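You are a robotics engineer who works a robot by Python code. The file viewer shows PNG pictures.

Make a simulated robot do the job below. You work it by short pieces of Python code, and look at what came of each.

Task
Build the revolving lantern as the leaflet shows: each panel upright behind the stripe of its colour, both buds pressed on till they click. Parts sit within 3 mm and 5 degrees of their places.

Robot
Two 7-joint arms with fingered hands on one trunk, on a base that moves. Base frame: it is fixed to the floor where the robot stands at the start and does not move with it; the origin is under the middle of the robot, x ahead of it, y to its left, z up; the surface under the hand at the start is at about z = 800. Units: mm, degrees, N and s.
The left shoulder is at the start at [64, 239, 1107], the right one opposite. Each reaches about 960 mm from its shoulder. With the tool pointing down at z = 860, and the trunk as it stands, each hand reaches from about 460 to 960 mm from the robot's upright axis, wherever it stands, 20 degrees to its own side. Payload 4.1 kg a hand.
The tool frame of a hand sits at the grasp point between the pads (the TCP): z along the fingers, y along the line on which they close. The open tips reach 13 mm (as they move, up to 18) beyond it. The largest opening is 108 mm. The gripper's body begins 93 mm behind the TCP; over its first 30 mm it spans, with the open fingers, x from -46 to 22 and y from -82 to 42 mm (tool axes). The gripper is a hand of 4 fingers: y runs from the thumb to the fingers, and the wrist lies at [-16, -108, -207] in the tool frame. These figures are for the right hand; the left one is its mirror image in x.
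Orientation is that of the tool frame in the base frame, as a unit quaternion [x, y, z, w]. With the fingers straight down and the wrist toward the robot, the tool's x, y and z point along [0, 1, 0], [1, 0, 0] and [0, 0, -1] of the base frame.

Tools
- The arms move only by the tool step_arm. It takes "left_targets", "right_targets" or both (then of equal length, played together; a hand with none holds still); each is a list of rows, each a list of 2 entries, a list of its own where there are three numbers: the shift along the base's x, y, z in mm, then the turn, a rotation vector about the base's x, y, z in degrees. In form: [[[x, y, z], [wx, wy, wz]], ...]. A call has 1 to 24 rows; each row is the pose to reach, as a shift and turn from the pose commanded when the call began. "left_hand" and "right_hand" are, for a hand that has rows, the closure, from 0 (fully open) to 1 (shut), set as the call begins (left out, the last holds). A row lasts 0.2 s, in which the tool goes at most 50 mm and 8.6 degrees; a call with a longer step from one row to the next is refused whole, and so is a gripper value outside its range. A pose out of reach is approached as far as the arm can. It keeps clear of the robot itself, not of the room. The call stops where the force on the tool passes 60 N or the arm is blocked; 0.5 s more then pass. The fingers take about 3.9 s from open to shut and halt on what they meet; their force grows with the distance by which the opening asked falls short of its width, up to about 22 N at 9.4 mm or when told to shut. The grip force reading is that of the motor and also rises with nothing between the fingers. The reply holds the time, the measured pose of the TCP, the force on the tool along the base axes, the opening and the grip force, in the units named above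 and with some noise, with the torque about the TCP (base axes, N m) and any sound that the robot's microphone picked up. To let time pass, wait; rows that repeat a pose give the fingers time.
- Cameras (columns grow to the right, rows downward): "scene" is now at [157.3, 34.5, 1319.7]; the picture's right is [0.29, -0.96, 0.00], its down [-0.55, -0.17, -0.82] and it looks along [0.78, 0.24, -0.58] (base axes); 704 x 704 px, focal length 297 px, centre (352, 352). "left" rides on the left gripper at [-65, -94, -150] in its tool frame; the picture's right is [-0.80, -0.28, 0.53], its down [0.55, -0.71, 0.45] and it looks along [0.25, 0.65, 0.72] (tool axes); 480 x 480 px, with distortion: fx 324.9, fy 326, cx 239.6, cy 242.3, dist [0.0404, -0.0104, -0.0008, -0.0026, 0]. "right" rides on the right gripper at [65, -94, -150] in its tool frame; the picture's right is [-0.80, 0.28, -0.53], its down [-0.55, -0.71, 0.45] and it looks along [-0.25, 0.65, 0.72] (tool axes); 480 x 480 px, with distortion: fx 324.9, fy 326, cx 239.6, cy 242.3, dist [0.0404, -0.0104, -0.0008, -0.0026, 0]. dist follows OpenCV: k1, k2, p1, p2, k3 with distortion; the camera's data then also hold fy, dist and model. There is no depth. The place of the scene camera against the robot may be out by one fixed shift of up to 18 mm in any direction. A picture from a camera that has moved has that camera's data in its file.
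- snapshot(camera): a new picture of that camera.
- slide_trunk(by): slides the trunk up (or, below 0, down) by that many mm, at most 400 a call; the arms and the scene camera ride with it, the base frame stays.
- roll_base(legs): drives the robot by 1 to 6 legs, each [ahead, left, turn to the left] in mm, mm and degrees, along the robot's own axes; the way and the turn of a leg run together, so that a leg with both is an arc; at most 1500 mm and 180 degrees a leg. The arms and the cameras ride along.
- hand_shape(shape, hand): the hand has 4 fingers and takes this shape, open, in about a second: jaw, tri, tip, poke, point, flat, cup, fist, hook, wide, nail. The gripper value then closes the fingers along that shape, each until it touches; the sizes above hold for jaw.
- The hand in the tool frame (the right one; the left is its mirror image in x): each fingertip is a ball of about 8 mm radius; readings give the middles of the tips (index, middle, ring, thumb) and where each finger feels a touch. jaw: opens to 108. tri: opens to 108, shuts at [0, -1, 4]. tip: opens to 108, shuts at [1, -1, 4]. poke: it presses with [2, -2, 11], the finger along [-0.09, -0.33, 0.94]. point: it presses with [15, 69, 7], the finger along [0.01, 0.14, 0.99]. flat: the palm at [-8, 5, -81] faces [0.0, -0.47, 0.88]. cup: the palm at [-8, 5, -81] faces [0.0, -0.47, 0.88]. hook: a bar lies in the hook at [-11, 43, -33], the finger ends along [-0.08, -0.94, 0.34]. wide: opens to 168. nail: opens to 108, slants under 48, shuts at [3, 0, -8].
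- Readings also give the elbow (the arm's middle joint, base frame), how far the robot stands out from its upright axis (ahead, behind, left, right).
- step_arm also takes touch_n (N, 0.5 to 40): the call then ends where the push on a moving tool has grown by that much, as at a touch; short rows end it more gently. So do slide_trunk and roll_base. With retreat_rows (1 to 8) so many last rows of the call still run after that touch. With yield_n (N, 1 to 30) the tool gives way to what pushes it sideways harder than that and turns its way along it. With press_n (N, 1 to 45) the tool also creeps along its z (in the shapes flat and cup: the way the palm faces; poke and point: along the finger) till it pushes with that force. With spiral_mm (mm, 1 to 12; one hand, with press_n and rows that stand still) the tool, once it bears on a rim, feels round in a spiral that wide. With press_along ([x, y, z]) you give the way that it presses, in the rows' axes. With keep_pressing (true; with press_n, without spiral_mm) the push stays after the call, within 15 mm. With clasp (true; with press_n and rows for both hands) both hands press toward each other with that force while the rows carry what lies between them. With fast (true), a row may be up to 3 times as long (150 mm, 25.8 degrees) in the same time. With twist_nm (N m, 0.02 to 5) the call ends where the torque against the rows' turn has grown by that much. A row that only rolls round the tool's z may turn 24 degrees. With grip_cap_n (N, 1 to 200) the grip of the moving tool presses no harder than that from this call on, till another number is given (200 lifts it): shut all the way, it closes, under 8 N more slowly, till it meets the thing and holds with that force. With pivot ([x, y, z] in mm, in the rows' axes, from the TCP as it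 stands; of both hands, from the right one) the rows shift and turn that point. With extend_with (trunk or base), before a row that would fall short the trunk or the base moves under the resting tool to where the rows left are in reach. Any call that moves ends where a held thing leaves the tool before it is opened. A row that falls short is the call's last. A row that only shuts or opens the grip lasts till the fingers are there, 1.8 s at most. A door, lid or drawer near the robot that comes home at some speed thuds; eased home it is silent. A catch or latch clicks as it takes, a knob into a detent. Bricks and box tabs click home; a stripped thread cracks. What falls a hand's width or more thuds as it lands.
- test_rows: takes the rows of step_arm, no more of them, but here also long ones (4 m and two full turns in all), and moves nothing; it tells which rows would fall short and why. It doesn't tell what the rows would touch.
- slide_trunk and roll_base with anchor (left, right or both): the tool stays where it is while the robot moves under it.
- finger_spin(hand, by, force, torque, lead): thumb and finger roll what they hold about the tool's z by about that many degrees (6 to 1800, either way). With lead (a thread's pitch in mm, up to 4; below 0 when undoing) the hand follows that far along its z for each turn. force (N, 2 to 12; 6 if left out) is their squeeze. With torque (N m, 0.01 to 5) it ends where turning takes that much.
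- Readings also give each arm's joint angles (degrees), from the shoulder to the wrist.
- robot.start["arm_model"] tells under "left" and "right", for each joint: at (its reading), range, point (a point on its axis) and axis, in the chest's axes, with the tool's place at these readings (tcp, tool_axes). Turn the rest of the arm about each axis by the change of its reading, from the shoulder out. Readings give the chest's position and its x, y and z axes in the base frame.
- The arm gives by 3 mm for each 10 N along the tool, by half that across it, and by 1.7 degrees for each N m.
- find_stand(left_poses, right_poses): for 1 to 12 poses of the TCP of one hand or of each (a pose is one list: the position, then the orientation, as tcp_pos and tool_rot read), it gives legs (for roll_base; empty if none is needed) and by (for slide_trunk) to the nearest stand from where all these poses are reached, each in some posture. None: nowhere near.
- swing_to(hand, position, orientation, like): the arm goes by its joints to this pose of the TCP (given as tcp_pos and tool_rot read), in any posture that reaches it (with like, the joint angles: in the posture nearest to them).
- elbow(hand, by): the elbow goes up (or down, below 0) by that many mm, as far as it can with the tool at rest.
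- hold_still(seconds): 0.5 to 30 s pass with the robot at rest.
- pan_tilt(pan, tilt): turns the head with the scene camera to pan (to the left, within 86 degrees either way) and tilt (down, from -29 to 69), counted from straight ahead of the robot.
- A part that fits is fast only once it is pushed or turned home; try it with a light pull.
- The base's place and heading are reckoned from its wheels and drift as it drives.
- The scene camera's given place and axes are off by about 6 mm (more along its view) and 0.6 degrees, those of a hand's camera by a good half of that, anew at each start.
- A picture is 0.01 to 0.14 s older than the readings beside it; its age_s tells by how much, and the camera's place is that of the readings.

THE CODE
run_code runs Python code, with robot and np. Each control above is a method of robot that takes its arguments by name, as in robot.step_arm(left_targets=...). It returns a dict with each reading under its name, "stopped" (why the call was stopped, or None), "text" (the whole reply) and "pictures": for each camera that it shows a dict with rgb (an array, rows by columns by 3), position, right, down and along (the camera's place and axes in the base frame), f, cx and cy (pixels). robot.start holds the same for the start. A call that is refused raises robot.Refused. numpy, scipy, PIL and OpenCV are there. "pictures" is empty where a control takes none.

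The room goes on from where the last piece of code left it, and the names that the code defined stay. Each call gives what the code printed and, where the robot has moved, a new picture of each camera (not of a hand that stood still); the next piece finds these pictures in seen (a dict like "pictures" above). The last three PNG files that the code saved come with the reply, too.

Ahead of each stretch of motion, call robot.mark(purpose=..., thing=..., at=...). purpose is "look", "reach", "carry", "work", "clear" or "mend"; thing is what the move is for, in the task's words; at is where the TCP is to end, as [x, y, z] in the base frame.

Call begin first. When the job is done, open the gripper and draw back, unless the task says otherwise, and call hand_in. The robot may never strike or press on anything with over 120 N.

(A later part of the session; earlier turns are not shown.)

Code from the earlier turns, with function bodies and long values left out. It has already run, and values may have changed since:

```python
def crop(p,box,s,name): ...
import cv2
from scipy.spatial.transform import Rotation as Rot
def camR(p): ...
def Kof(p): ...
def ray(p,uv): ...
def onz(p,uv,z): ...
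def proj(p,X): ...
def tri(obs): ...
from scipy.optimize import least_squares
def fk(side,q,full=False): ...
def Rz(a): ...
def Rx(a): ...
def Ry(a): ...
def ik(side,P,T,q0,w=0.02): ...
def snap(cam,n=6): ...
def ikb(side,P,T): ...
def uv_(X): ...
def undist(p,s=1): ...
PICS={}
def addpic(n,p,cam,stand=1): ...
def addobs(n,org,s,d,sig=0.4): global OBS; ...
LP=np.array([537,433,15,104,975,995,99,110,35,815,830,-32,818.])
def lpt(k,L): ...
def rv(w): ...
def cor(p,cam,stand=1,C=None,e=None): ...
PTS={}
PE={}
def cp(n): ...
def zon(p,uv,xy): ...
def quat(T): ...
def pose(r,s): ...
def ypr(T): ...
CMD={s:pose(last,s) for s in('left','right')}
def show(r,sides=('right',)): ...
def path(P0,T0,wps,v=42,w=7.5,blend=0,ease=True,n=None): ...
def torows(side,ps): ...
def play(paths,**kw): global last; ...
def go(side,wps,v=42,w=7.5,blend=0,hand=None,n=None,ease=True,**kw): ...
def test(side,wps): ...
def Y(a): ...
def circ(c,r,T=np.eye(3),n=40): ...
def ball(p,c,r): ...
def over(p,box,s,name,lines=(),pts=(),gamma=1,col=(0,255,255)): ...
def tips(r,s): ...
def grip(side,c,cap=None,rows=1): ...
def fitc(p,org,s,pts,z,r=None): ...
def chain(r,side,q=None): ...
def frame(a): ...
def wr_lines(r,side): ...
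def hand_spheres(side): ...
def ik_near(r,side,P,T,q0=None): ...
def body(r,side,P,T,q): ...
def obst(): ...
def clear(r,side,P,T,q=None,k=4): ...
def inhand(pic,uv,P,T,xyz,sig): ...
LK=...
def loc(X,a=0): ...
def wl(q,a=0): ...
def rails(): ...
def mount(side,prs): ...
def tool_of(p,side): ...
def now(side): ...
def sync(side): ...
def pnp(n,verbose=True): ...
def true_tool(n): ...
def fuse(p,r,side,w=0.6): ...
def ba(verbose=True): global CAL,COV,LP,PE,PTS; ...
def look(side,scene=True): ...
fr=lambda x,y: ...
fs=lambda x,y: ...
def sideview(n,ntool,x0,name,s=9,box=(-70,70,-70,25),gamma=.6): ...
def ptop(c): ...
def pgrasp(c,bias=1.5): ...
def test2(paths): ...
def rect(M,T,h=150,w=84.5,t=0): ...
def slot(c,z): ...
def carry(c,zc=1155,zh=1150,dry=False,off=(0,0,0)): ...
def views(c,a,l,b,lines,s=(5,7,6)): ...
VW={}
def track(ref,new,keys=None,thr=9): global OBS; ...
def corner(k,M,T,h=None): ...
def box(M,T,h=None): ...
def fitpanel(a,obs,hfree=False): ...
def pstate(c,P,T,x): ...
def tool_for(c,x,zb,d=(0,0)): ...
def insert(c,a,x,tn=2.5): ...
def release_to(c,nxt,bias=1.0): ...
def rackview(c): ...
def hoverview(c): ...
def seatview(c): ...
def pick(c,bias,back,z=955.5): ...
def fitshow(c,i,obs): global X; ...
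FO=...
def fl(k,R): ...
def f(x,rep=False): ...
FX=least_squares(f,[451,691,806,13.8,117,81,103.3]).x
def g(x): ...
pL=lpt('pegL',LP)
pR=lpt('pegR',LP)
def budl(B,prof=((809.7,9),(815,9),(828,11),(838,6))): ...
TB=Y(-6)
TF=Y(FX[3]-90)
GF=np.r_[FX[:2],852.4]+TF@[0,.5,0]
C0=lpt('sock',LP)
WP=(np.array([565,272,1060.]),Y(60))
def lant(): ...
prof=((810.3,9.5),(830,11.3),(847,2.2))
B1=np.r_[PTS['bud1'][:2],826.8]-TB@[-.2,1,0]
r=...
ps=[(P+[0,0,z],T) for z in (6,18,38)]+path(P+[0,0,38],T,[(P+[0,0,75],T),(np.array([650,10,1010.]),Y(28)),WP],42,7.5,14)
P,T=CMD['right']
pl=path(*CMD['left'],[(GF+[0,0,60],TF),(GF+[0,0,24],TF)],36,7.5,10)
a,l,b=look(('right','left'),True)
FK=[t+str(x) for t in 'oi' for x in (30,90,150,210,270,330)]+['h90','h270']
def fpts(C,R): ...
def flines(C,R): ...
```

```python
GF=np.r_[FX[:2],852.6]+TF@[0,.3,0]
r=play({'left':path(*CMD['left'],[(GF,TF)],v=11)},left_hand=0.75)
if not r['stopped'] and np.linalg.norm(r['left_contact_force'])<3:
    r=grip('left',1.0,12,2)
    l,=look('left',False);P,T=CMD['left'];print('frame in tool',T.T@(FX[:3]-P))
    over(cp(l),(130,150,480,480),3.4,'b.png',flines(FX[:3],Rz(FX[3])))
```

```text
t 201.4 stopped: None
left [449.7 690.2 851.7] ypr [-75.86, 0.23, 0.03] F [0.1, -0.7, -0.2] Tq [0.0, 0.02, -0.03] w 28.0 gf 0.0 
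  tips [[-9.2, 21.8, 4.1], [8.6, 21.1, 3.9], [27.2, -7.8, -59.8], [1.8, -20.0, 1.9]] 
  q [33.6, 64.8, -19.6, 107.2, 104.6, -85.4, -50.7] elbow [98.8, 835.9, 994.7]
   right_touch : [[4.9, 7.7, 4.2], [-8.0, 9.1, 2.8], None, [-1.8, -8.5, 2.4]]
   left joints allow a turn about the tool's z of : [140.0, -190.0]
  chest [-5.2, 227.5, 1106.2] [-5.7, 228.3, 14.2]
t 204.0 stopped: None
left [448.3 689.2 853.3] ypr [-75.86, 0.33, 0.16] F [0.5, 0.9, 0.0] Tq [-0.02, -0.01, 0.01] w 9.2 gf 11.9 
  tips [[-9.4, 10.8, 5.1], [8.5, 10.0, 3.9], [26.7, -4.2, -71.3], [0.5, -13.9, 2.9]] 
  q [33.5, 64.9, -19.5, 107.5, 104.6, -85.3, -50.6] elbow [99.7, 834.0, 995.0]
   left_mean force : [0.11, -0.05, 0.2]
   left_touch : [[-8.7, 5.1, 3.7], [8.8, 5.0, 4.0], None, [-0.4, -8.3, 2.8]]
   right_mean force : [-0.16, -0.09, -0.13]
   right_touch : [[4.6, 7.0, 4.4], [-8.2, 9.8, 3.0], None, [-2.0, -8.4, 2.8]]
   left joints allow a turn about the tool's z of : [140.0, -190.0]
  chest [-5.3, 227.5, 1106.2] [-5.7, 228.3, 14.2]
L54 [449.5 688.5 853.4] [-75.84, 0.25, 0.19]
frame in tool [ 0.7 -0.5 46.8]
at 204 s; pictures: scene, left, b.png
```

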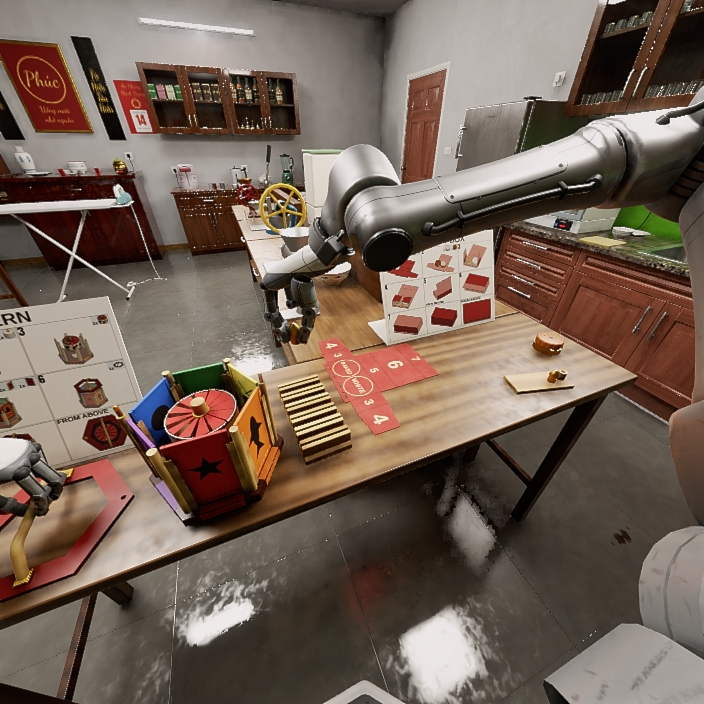

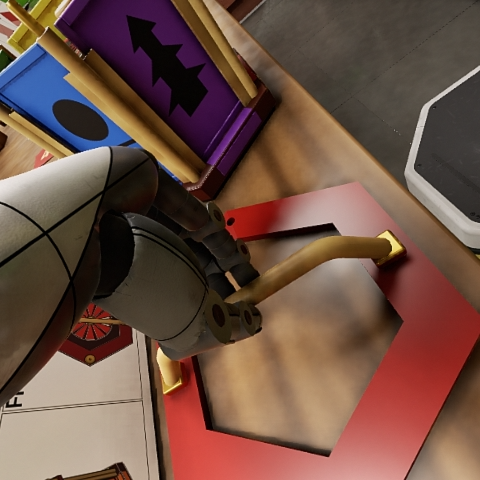

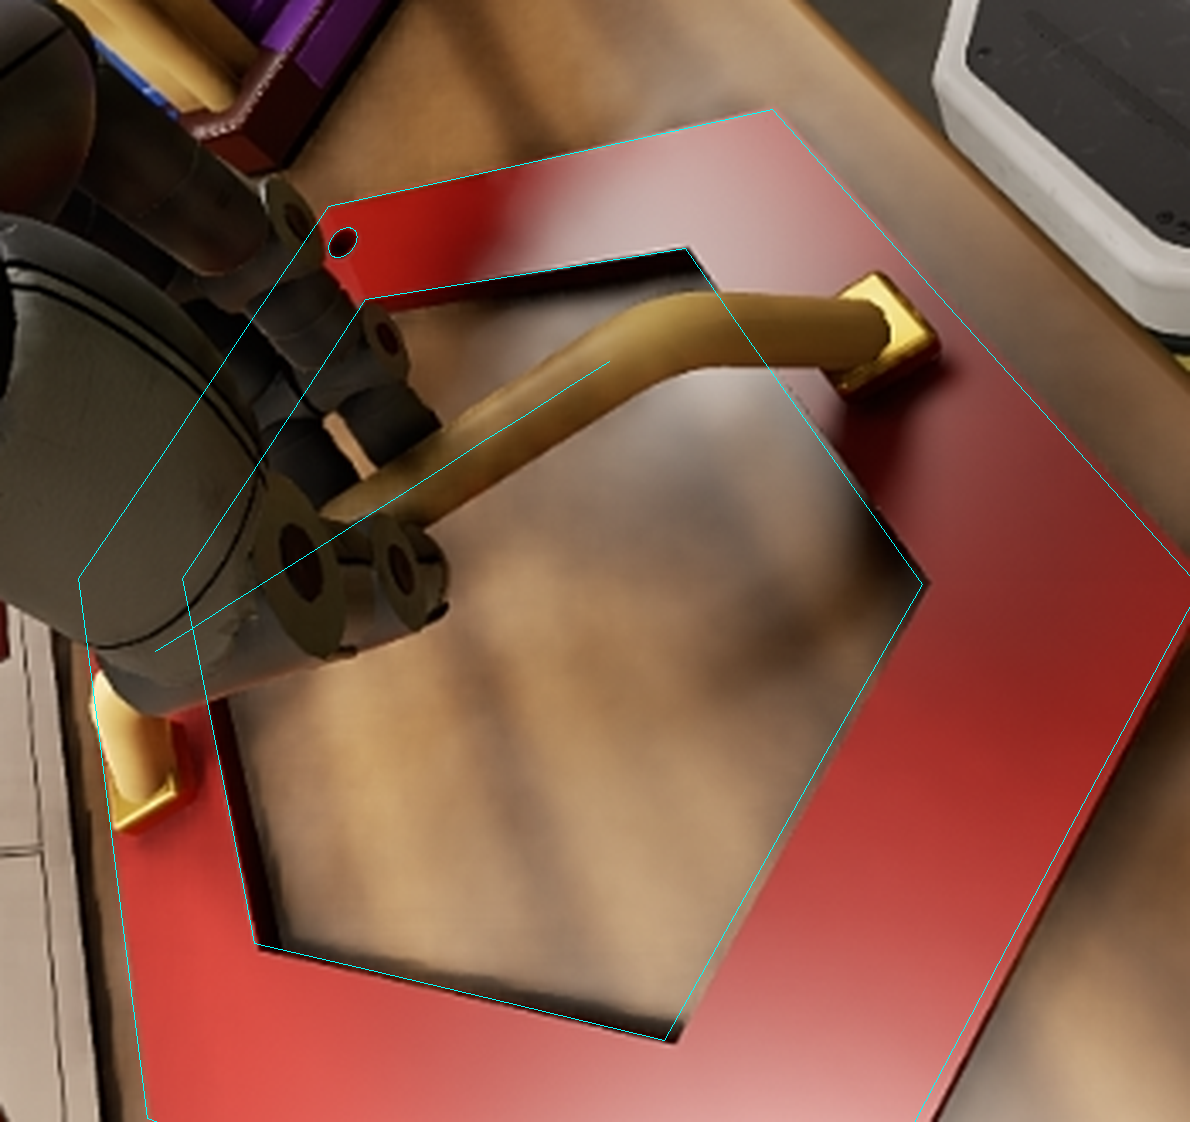

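```python
P,T=CMD['left'];TL=Y(14.14-90)
robot.mark(purpose="carry",thing="the top frame",at=[C0[0],C0[1],1028])
ps=[(P+[0,0,z],T) for z in (4,13,28,50)]+path(P+[0,0,50],T,[(np.r_[P[:2],1085],T),(np.r_[C0[:2],1085],TL),(np.r_[C0[:2],1066],TL)],34,7.5,14)
print(np.array([p for p,t in ps]))
play({'left':ps})
a,l,b=look(('right','left'),True);P,T=CMD['left']
R0=Y(-90).T  # frame axes in tool
XF=np.r_[0,-1.5,46.8,0,0,0]
def fpose(P,T,x): return P+T@x[:3],T@rv(x[3:6])@R0
def fviews(a,l,b,C,R):
    VW[a]=((0,0),4);VW[l]=((130,150),3.4);VW[b]=((70,315),5)
    over(cp(a),(0,0,270,330),4,'a.png',flines(C,R),pts=[lpt(k,LP) for k in LK[:8]+['orange_i+','orange_i-']])
    over(cp(l),(130,150,480,480),3.4,'b.png',flines(C,R),pts=[lpt(k,LP) for k in LK[:8]])
    over(cp(b),(70,315,300,535),5,'c.png',flines(C,R),pts=[lpt(k,LP) for k in LK[:8]])
fviews(a,l,b,*fpose(P,T,XF))
```

```text
[[ 449.5  688.5  857.4]
 [ 449.5  688.5  866.4]
 [ 449.5  688.5  881.4]
 [ 449.5  688.5  903.4]
 [ 449.5  688.5  921.8]
 [ 449.5  688.5  955.2]
 [ 449.5  688.5  988.6]
 [ 449.5  688.5 1022.1]
 [ 449.5  688.4 1055.4]
 [ 451.7  681.1 1081.1]
 [ 460.1  652.7 1085. ]
 [ 469.6  620.7 1085. ]
 [ 479.1  588.7 1085. ]
 [ 488.6  556.6 1085. ]
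 [ 498.1  524.6 1085. ]
 [ 507.6  492.6 1085. ]
 [ 517.1  460.7 1084.8]
 [ 523.8  438.  1075.1]
 [ 524.6  435.5 1066. ]]
t 209.1 stopped: None
left [ 524.3  436.2 1064.6] ypr [-75.75, 0.14, -0.21] F [-0.8, -0.2, -1.4] Tq [-0.02, -0.01, 0.01] w 8.3 gf 11.9 
  tips [[-9.4, 10.8, 5.1], [9.7, 9.8, 4.1], [26.7, -4.2, -71.3], [0.5, -13.9, 2.9]] 
  q [71.0, 46.8, -31.4, 111.0, 103.8, -88.2, -11.1] elbow [295.1, 742.7, 1091.3]
   left_touch : [[-9.7, 6.0, 4.5], [10.1, 5.6, 3.4], None, [-0.3, -8.4, 2.8]]
   right_touch : [[5.2, 7.2, 3.5], [-8.0, 9.5, 2.9], None, [-1.6, -9.0, 3.0]]
   left joints allow a turn about the tool's z of : [150.0, -220.0]
  chest [-3.9, 228.3, 1108.3] [-5.7, 228.3, 14.2]
R55 [ 562.9  269.2 1058.7] [60.21, -0.2, 0.12]
L55 [ 525.   436.  1064.8] [-75.78, 0.07, -0.19]
at 209 s; pictures: scene, left, a.png, b.png, c.png
```

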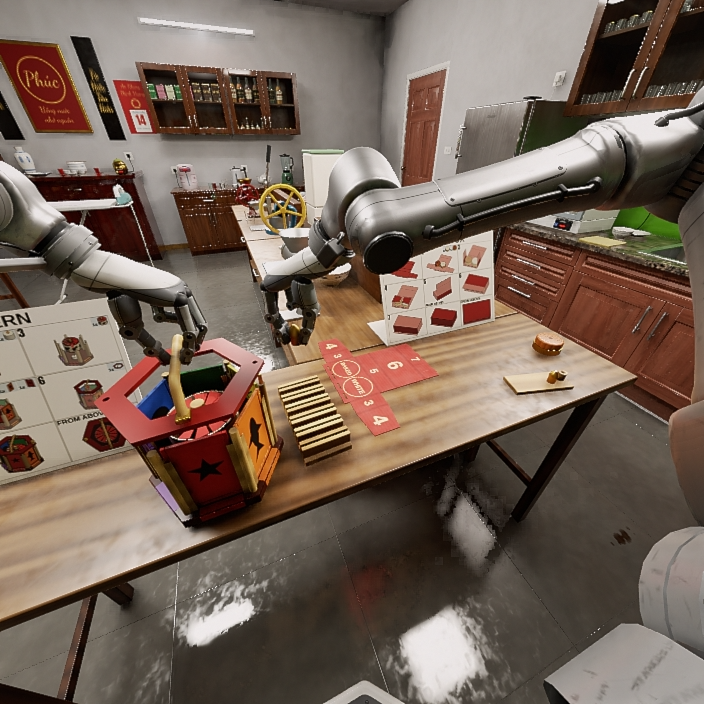

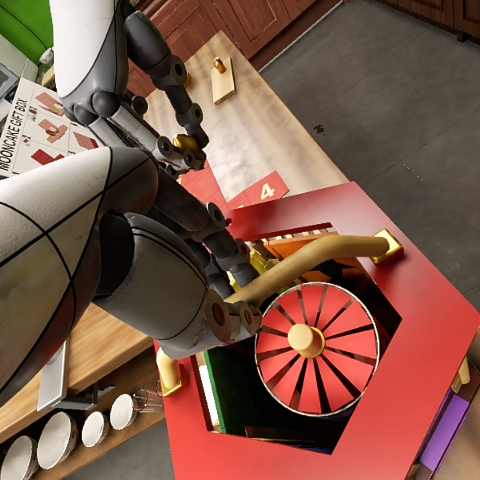

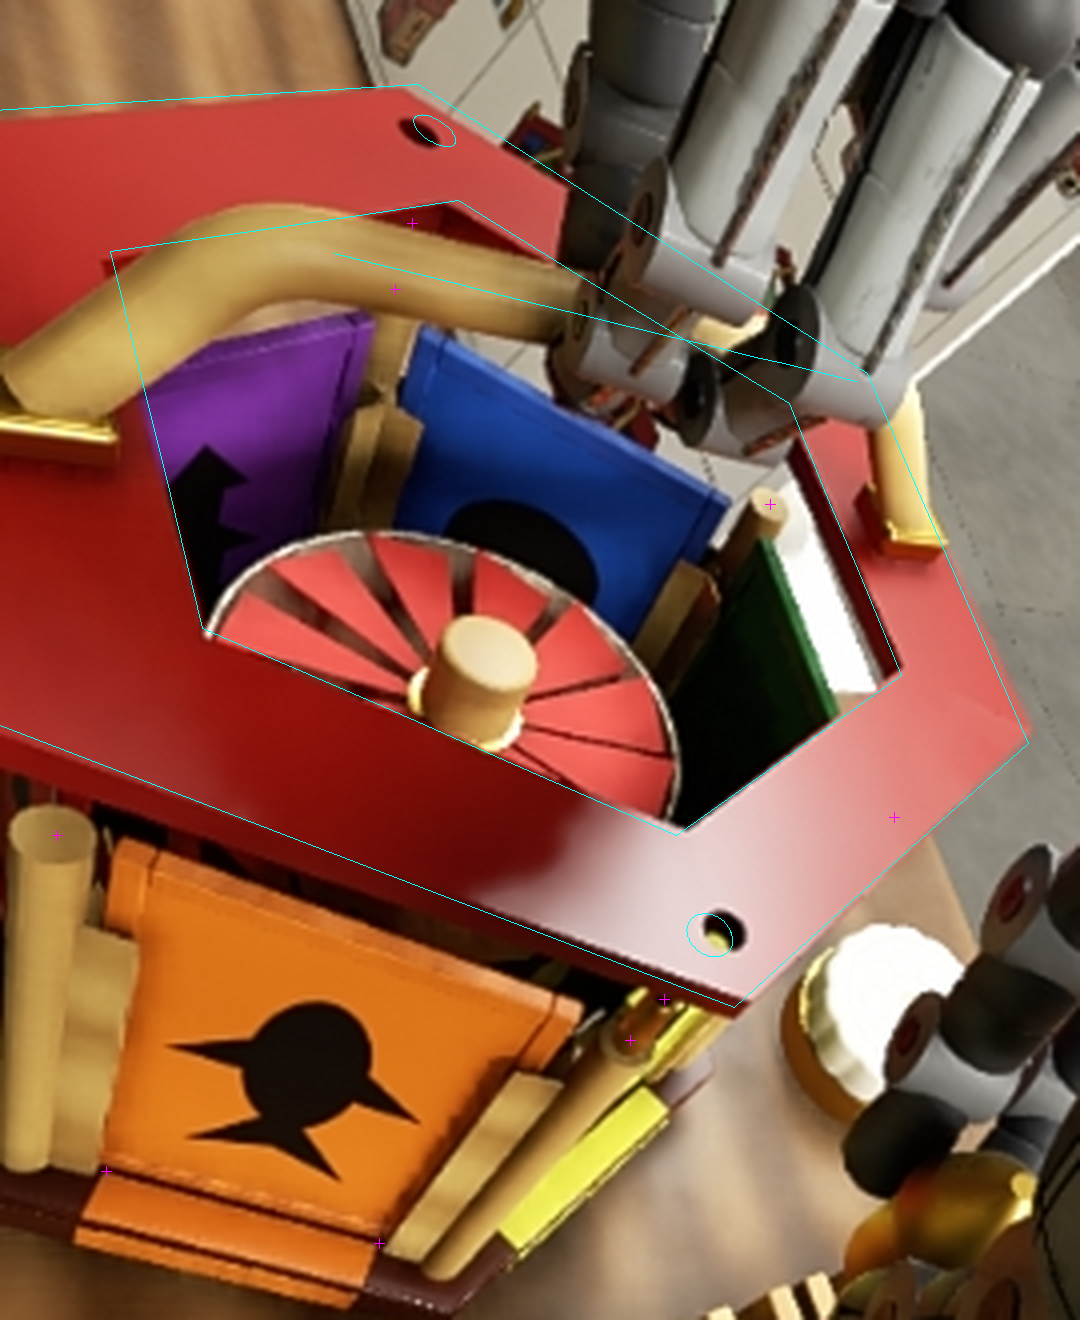

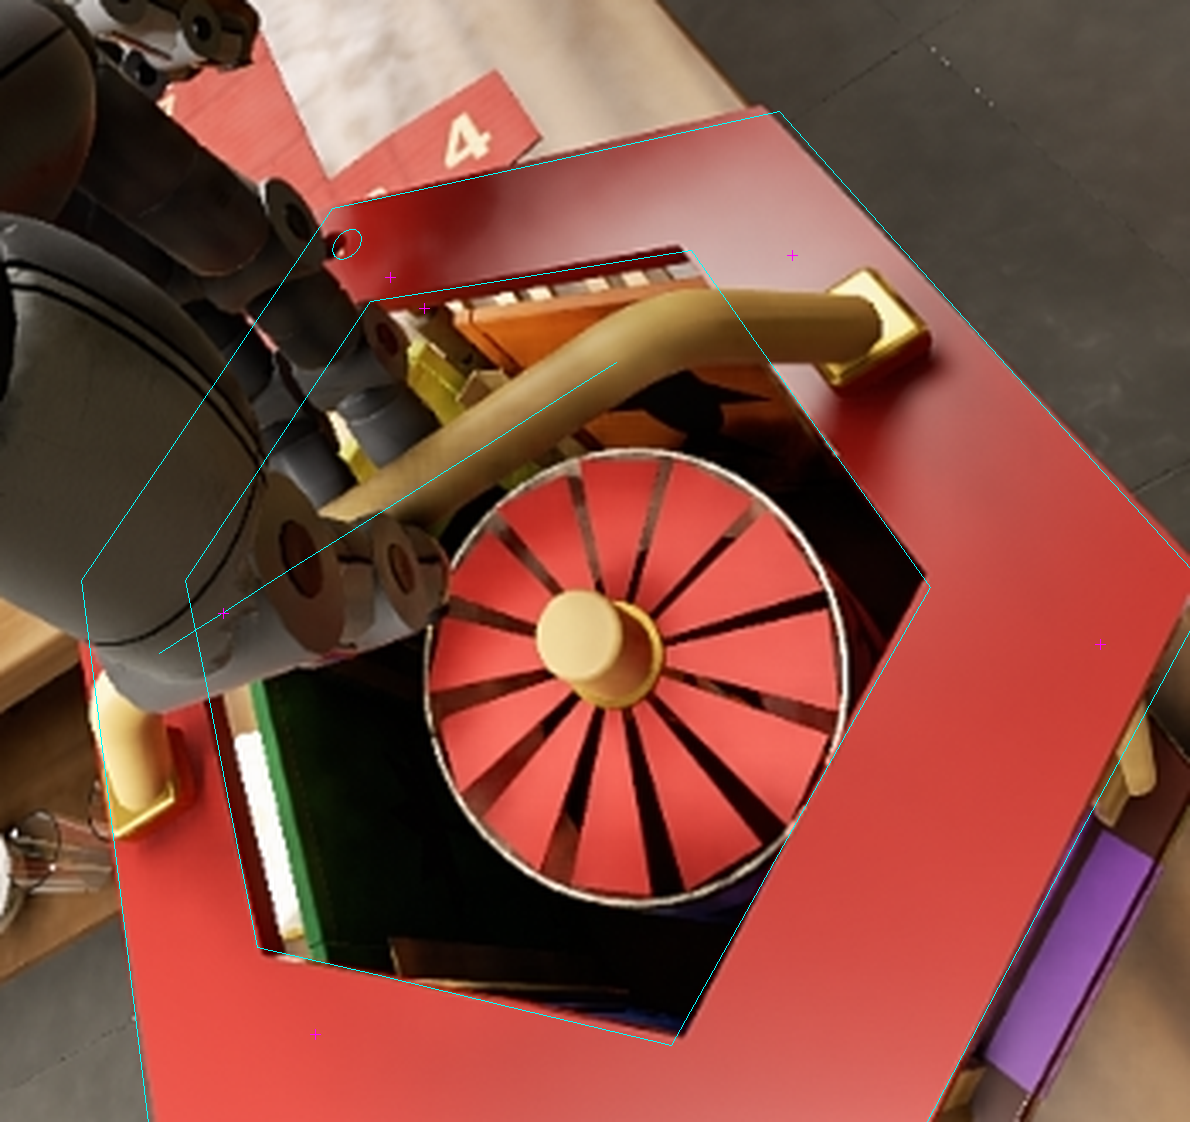

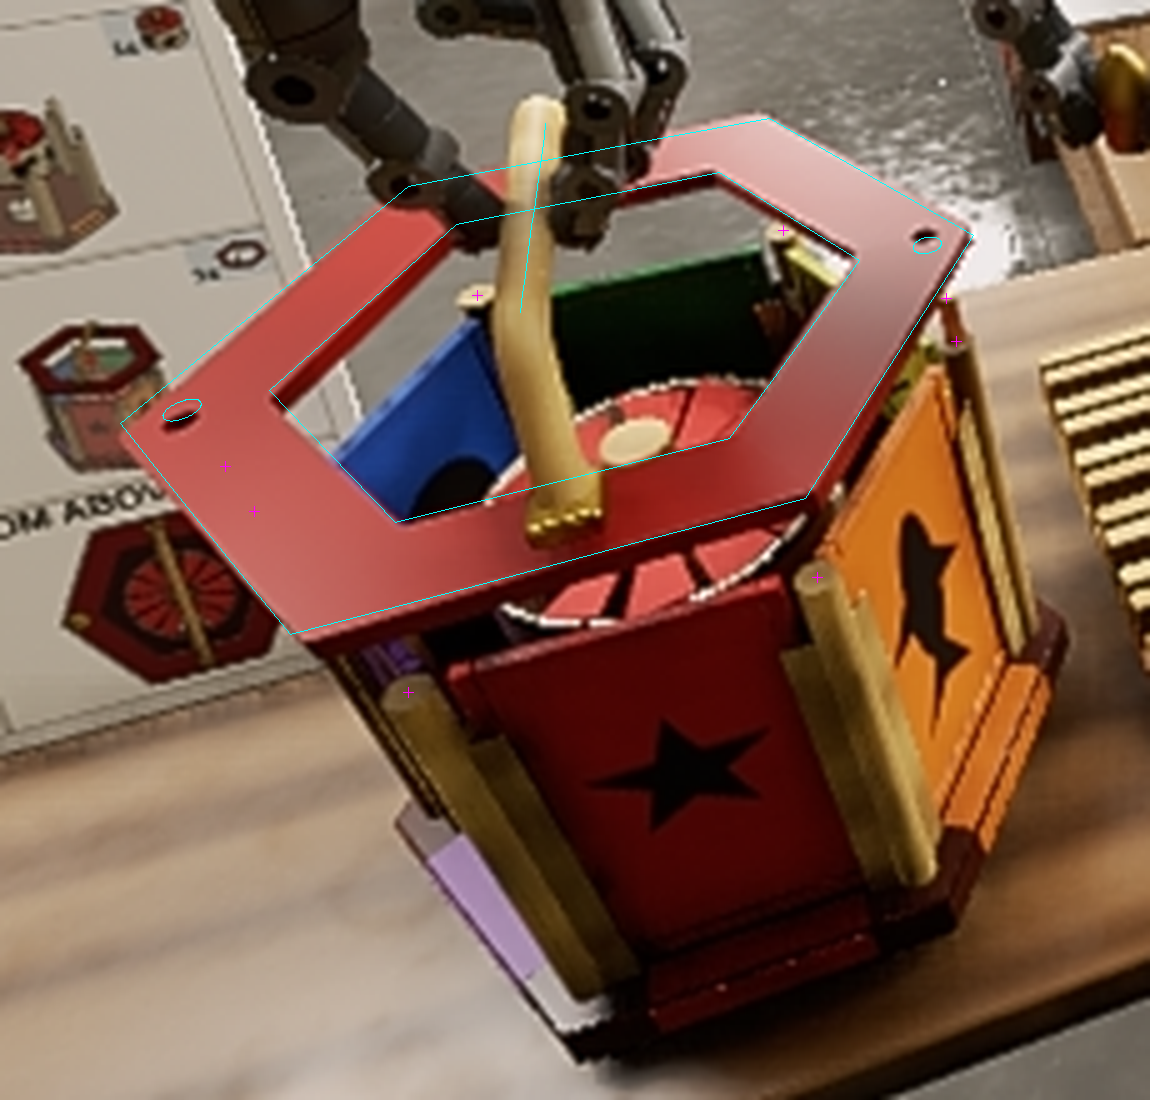

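```python
PTS['ktop']=np.ravel(onz(cp('R52'),np.array([490/4,20+578/4]),966));print(PTS['ktop'],C0)
RL=Rz(14.14)
def fitframe(obs,C,R,rep=True):
    ns=list(obs)
    def f(x,rp=False):
        o=[];C_=C+x[:3];R_=rv(x[3:6])@R
        for j,n in enumerate(ns):
            e=x[6+6*j:12+6*j];c=cor(PICS[n]['p'],PICS[n]['cam'],PICS[n]['stand'],None,e);o.append(e/[1,1,1,.15,.15,.15]);org,s=VW[n]
            for k,uv in obs[n].items():
                X_=C_+R_@fl(k,FX[4:7]) if k.lower() in FK else (PTS[k] if k in PTS else lpt(k,LP))
                d=proj(c,X_)[0]-(np.array(org)+np.array(uv)/s);o.append(d/(.25 if k[0]=='h' else .4))
                if rp and np.abs(d).max()>.55: print(n,k,d,end='; ')
        return np.concatenate(o)
    s=least_squares(f,np.zeros(6+6*len(ns)));x=s.x;f(x,True)
    for j,n in enumerate(ns): PE[n]=x[6+6*j:12+6*j];print('\n',n,np.round(PE[n],2).tolist(),end='')
    print('\nsd',np.round(np.sqrt(np.diag(np.linalg.inv(s.jac.T@s.jac)))[:6],2).tolist())
    return C+x[:3],rv(x[3:6])@R
def fstate(C,R):
    print('frame',np.round(np.r_[(RL.T@(C-C0))[:2],C[2]],2).tolist(),'rot',np.round(np.degrees(Rot.from_matrix(RL.T@R).as_rotvec()),2).tolist(),
      'holeL-peg',np.round(RL.T@(C+R@fl('H90',FX[4:7])-pL),2).tolist(),'holeR-peg',np.round(RL.T@(C+R@fl('H270',FX[4:7])-pR),2).tolist())
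ob={'R55':{'h90':(421,131),'h270':(724,931),'o90':(402,84),'i90':(445,202),'i150':(103,260),'i210':(207,640),'i270':(686,833),'i330':(904,664),'o330':(1034,731),'o270':(753,1003),'P30':(769,506),'P210':(52,835),'orange_i-':(104,1172),'orange_i+':(380,1243),'ktop':(488,656),'P270':(629,1040)},
'L55':{'o210':(761,104),'i210':(677,245),'i150':(927,572),'i90':(682,1038),'i30':(262,953),'purple_i+':(1103,828),'purple_o+':(1152,859),'purple_i-':(987,1058),'purple_o-':(1033,1091),'ktop':(579,637)},
'S55':{'h90':(181,419),'h270':(926,239),'o90':(119,435),'o150':(297,641),'o210':(811,494),'o270':(974,230),'o330':(764,115),'i90':(270,397),'i150':(400,526),'i210':(733,436),'i270':(856,256),'i330':(714,170),'P150':(408,695),'P210':(817,578),'P30':(476,297),'P330':(783,232)}}
CF,RF=fitframe(ob,*fpose(P,T,XF));fstate(CF,RF);fviews('R55','L55','S55',CF,RF)
P,T=true_tool('L55');XF=np.r_[T.T@(CF-P),np.degrees(Rot.from_matrix(T.T@RF@R0.T).as_rotvec())];print(np.round(XF,2).tolist())
```

```text
[524.6 436.4 966. ] [524.6 435.5 846.1]
R55 i210 [ 0.3 -0.8]; R55 i330 [-0.   0.6]; R55 o270 [-0.6 -0.1]; L55 purple_i- [-0.6 -0.6]; L55 purple_o- [-0.2  0.6]; S55 o150 [ 0.8 -0. ]; S55 o270 [-0.6 -0.4]; 
 R55 [0.41, 0.57, -0.04, -0.03, 0.04, -0.07]
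 L55 [0.15, 0.08, -0.15, 0.15, 0.05, -0.28]
 S55 [0.68, -0.52, -0.28, -0.07, -0.09, 0.11]
sd [0.17, 0.18, 0.27, 0.1, 0.12, 0.07]
frame [0.36, 1.67, 1018.42] rot [-0.73, -0.21, 1.38] holeL-peg [-2.11, 1.26, 16.89] holeR-peg [2.88, 1.95, 19.53]
[0.29, -1.02, 45.94, -0.96, 0.4, -1.58]
at 209 s; pictures: a.png, b.png, c.png
```

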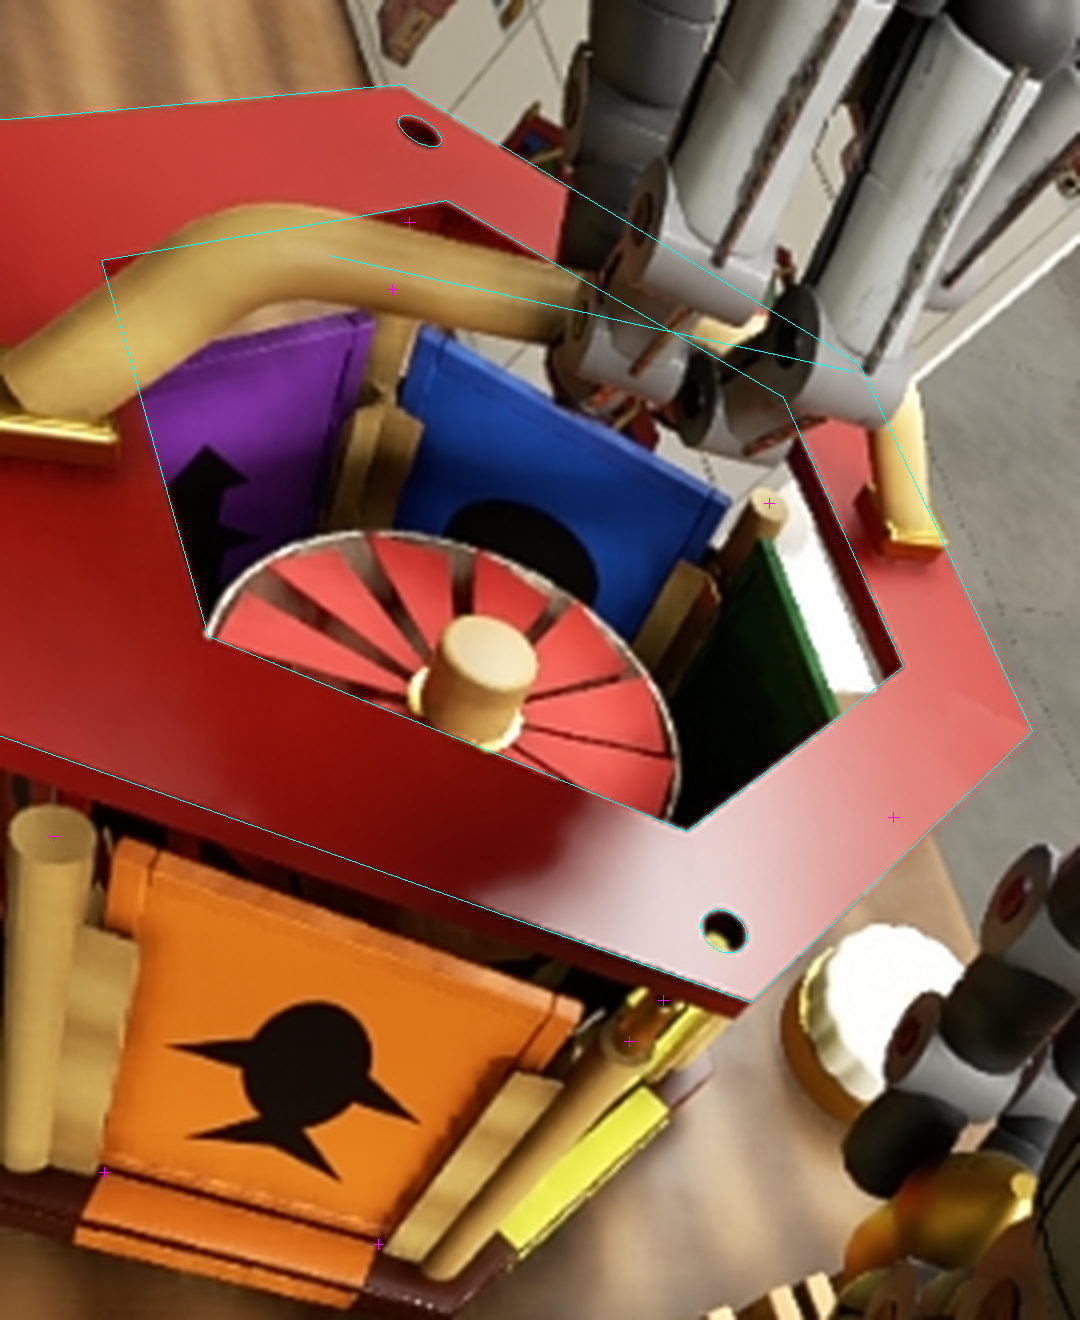

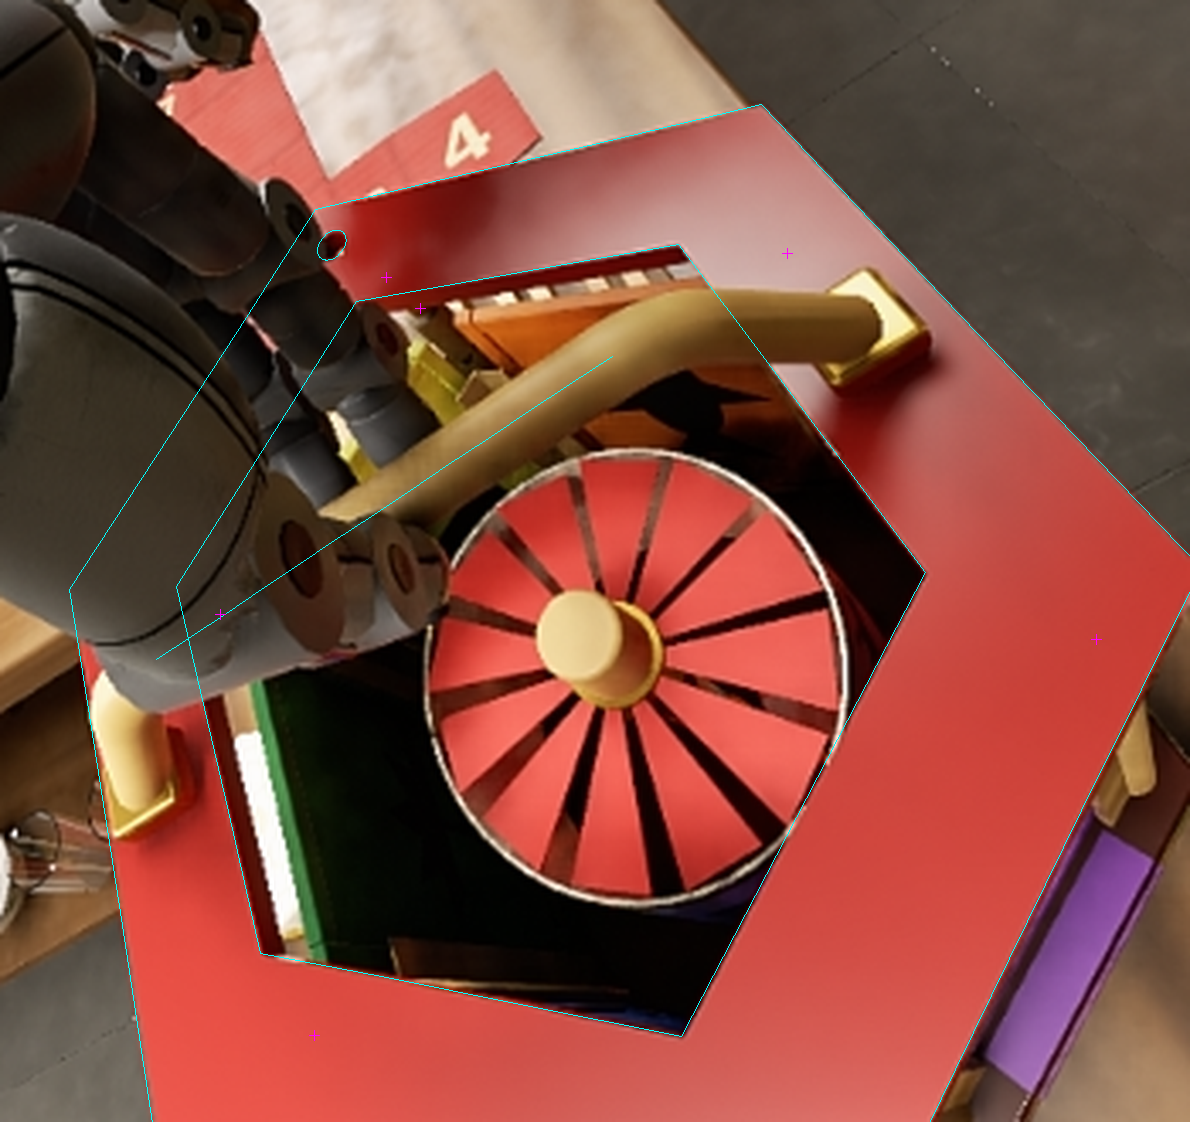

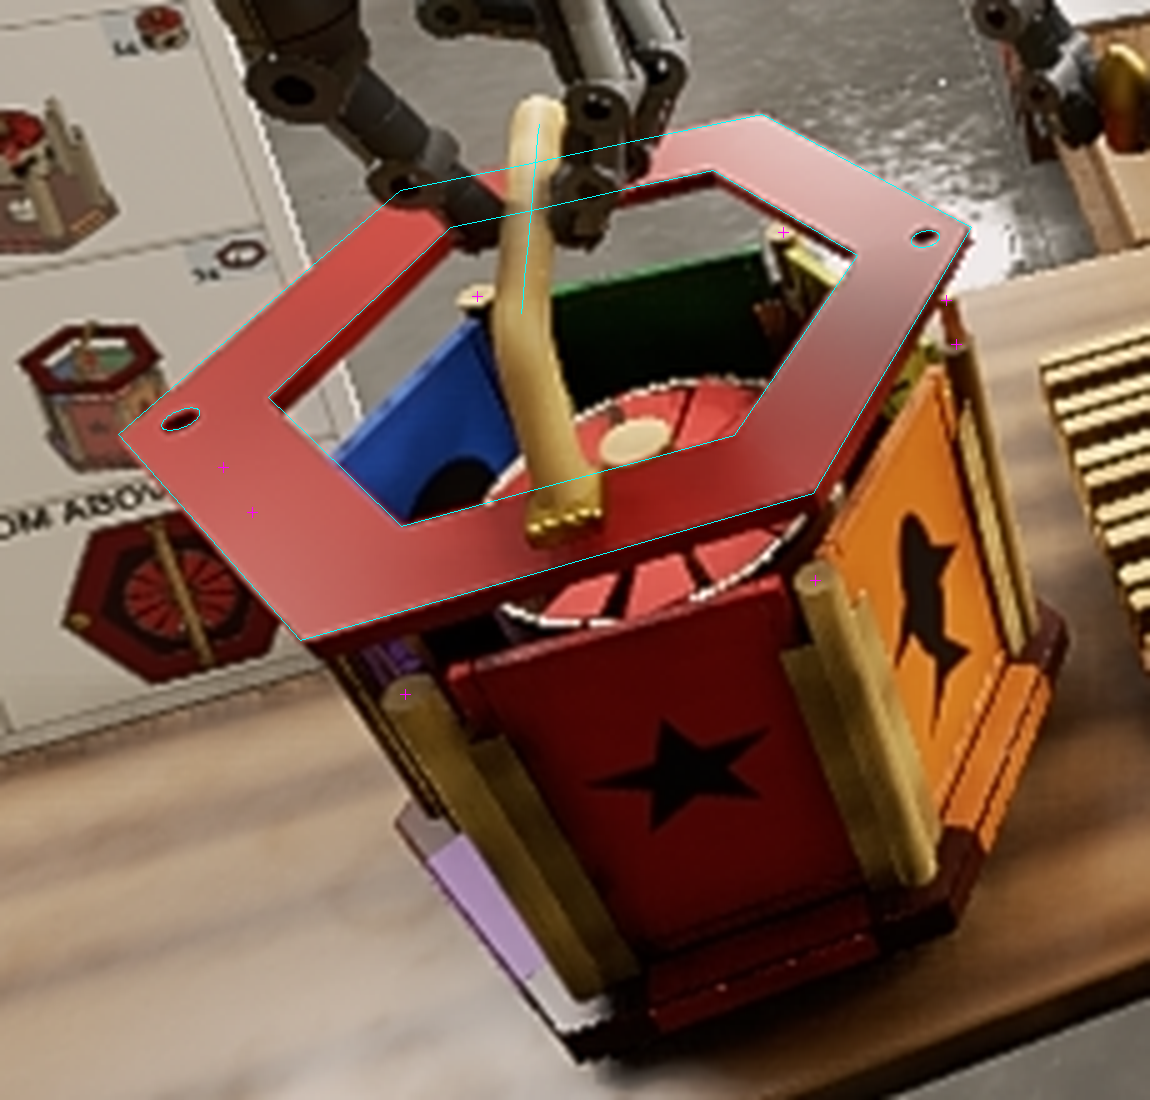

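```python
def ftool(z,x,d=(0,0)):
    T=RL@R0.T@rv(x[3:6]).T;return np.r_[C0[:2],z]+RL@[d[0],d[1],0]-T@x[:3],T
CMD['left']=true_tool('L55')
play({'left':[ftool(z,XF) for z in (1012,1007,1004)]})
a,l,b=look(('right','left'),True);P,T=CMD['left'];fstate(*fpose(P,T,XF));fviews(a,l,b,*fpose(P,T,XF))
def autoobs(ob,C,R,C2,R2,i,thr=.9):
    out={}
    for n,d in ob.items():
        m=n[0]+str(i);g0,g1=[PICS[x]['p']['rgb'].astype(np.float32) for x in(n,m)];out[m]={};org,s=VW[n];org2,s2=VW[m]
        for k,uv in d.items():
            X2=C2+R2@fl(k,FX[4:7]) if k.lower() in FK else (PTS[k] if k in PTS else lpt(k,LP))
            a_=np.array(org)+np.array(uv)/s-.5;b_=proj(cp(m),X2)[0]-.5;w_=27 if k in('ktop',) or (n[0]=='R' and k=='P210') else 15 if k[0] in 'hP' else 9
            t=cv2.resize(cv2.getRectSubPix(g0,(w_,w_),tuple(map(float,a_))),None,fx=5,fy=5,interpolation=cv2.INTER_CUBIC)
            w=cv2.resize(cv2.getRectSubPix(g1,(w_+10,w_+10),tuple(map(float,b_))),None,fx=5,fy=5,interpolation=cv2.INTER_CUBIC)
            _,v,_,xy=cv2.minMaxLoc(cv2.matchTemplate(w,t,cv2.TM_CCOEFF_NORMED))
            if v>thr: out[m][k]=tuple(np.round((b_+.5+(np.array(xy)-25)/5-org2)*s2,1))
    return out
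ob2=autoobs(ob,CF,RF,*fpose(P,T,XF),56);print({n:list(d) for n,d in ob2.items()})
CF2,RF2=fitframe(ob2,*fpose(P,T,XF));fstate(CF2,RF2);fviews(a,l,b,CF2,RF2)
```

```text
t 210.2 stopped: None
left [ 525.6  434.6 1050.2] ypr [-77.15, 1.1, -0.57] F [-0.7, 0.5, -0.9] Tq [-0.01, -0.02, -0.01] w 9.0 gf 12.2 
  tips [[-9.4, 10.8, 5.1], [9.7, 9.8, 4.1], [26.7, -4.2, -71.3], [0.5, -13.9, 2.9]] 
  q [70.3, 46.1, -32.5, 111.0, 103.2, -88.4, -12.3] elbow [296.1, 743.0, 1086.5]
   left_touch : [[-10.3, 4.3, 4.0], [10.3, 5.4, 4.1], None, [-0.4, -8.1, 3.1]]
   right_touch : [[4.8, 7.2, 3.9], [-7.6, 9.0, 3.7], None, [-1.9, -9.0, 3.1]]
   left joints allow a turn about the tool's z of : [150.0, -220.0]
  chest [-3.8, 228.3, 1108.3] [-5.7, 228.3, 14.2]
R56 [ 562.9  269.3 1058.7] [60.22, -0.2, 0.12]
L56 [ 525.9  433.5 1050.6] [-77.15, 1.03, -0.52]
frame [0.74, -0.42, 1004.67] rot [0.08, 0.1, 0.3] holeL-peg [0.18, -0.72, 4.61] holeR-peg [1.28, -0.11, 4.32]
{'R56': ['h90', 'h270', 'o90', 'i90', 'i270', 'i330', 'o330', 'o270', 'orange_i-', 'orange_i+', 'ktop'], 'L56': ['o210', 'i210', 'i150', 'i90', 'i30', 'purple_o+', 'purple_o-', 'ktop'], 'S56': ['h270', 'o330', 'i90', 'i150', 'i330', 'P210']}
R56 h90 [1.  0.9]; R56 o90 [-4.9 -2.7]; R56 i90 [1.6 0.4]; R56 i270 [ 0.3 -0.6]; R56 i330 [0.3 1. ]; R56 o330 [-0.   0.7]; R56 ktop [0.9 0.1]; L56 purple_o+ [ 0.3 -0.6]; 
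 R56 [0.66, 0.03, 0.4, -0.02, 0.01, 0.15]
 L56 [0.05, 0.12, -0.17, 0.11, 0.08, -0.25]
 S56 [0.39, 0.08, 0.09, -0.07, -0.09, 0.05]
sd [0.22, 0.22, 0.36, 0.15, 0.16, 0.1]
frame [0.35, -0.11, 1004.33] rot [-0.03, -0.07, 0.08] holeL-peg [0.19, -0.42, 4.06] holeR-peg [0.51, 0.2, 4.18]
at 210 s; pictures: scene, left, a.png, b.png, c.png
```

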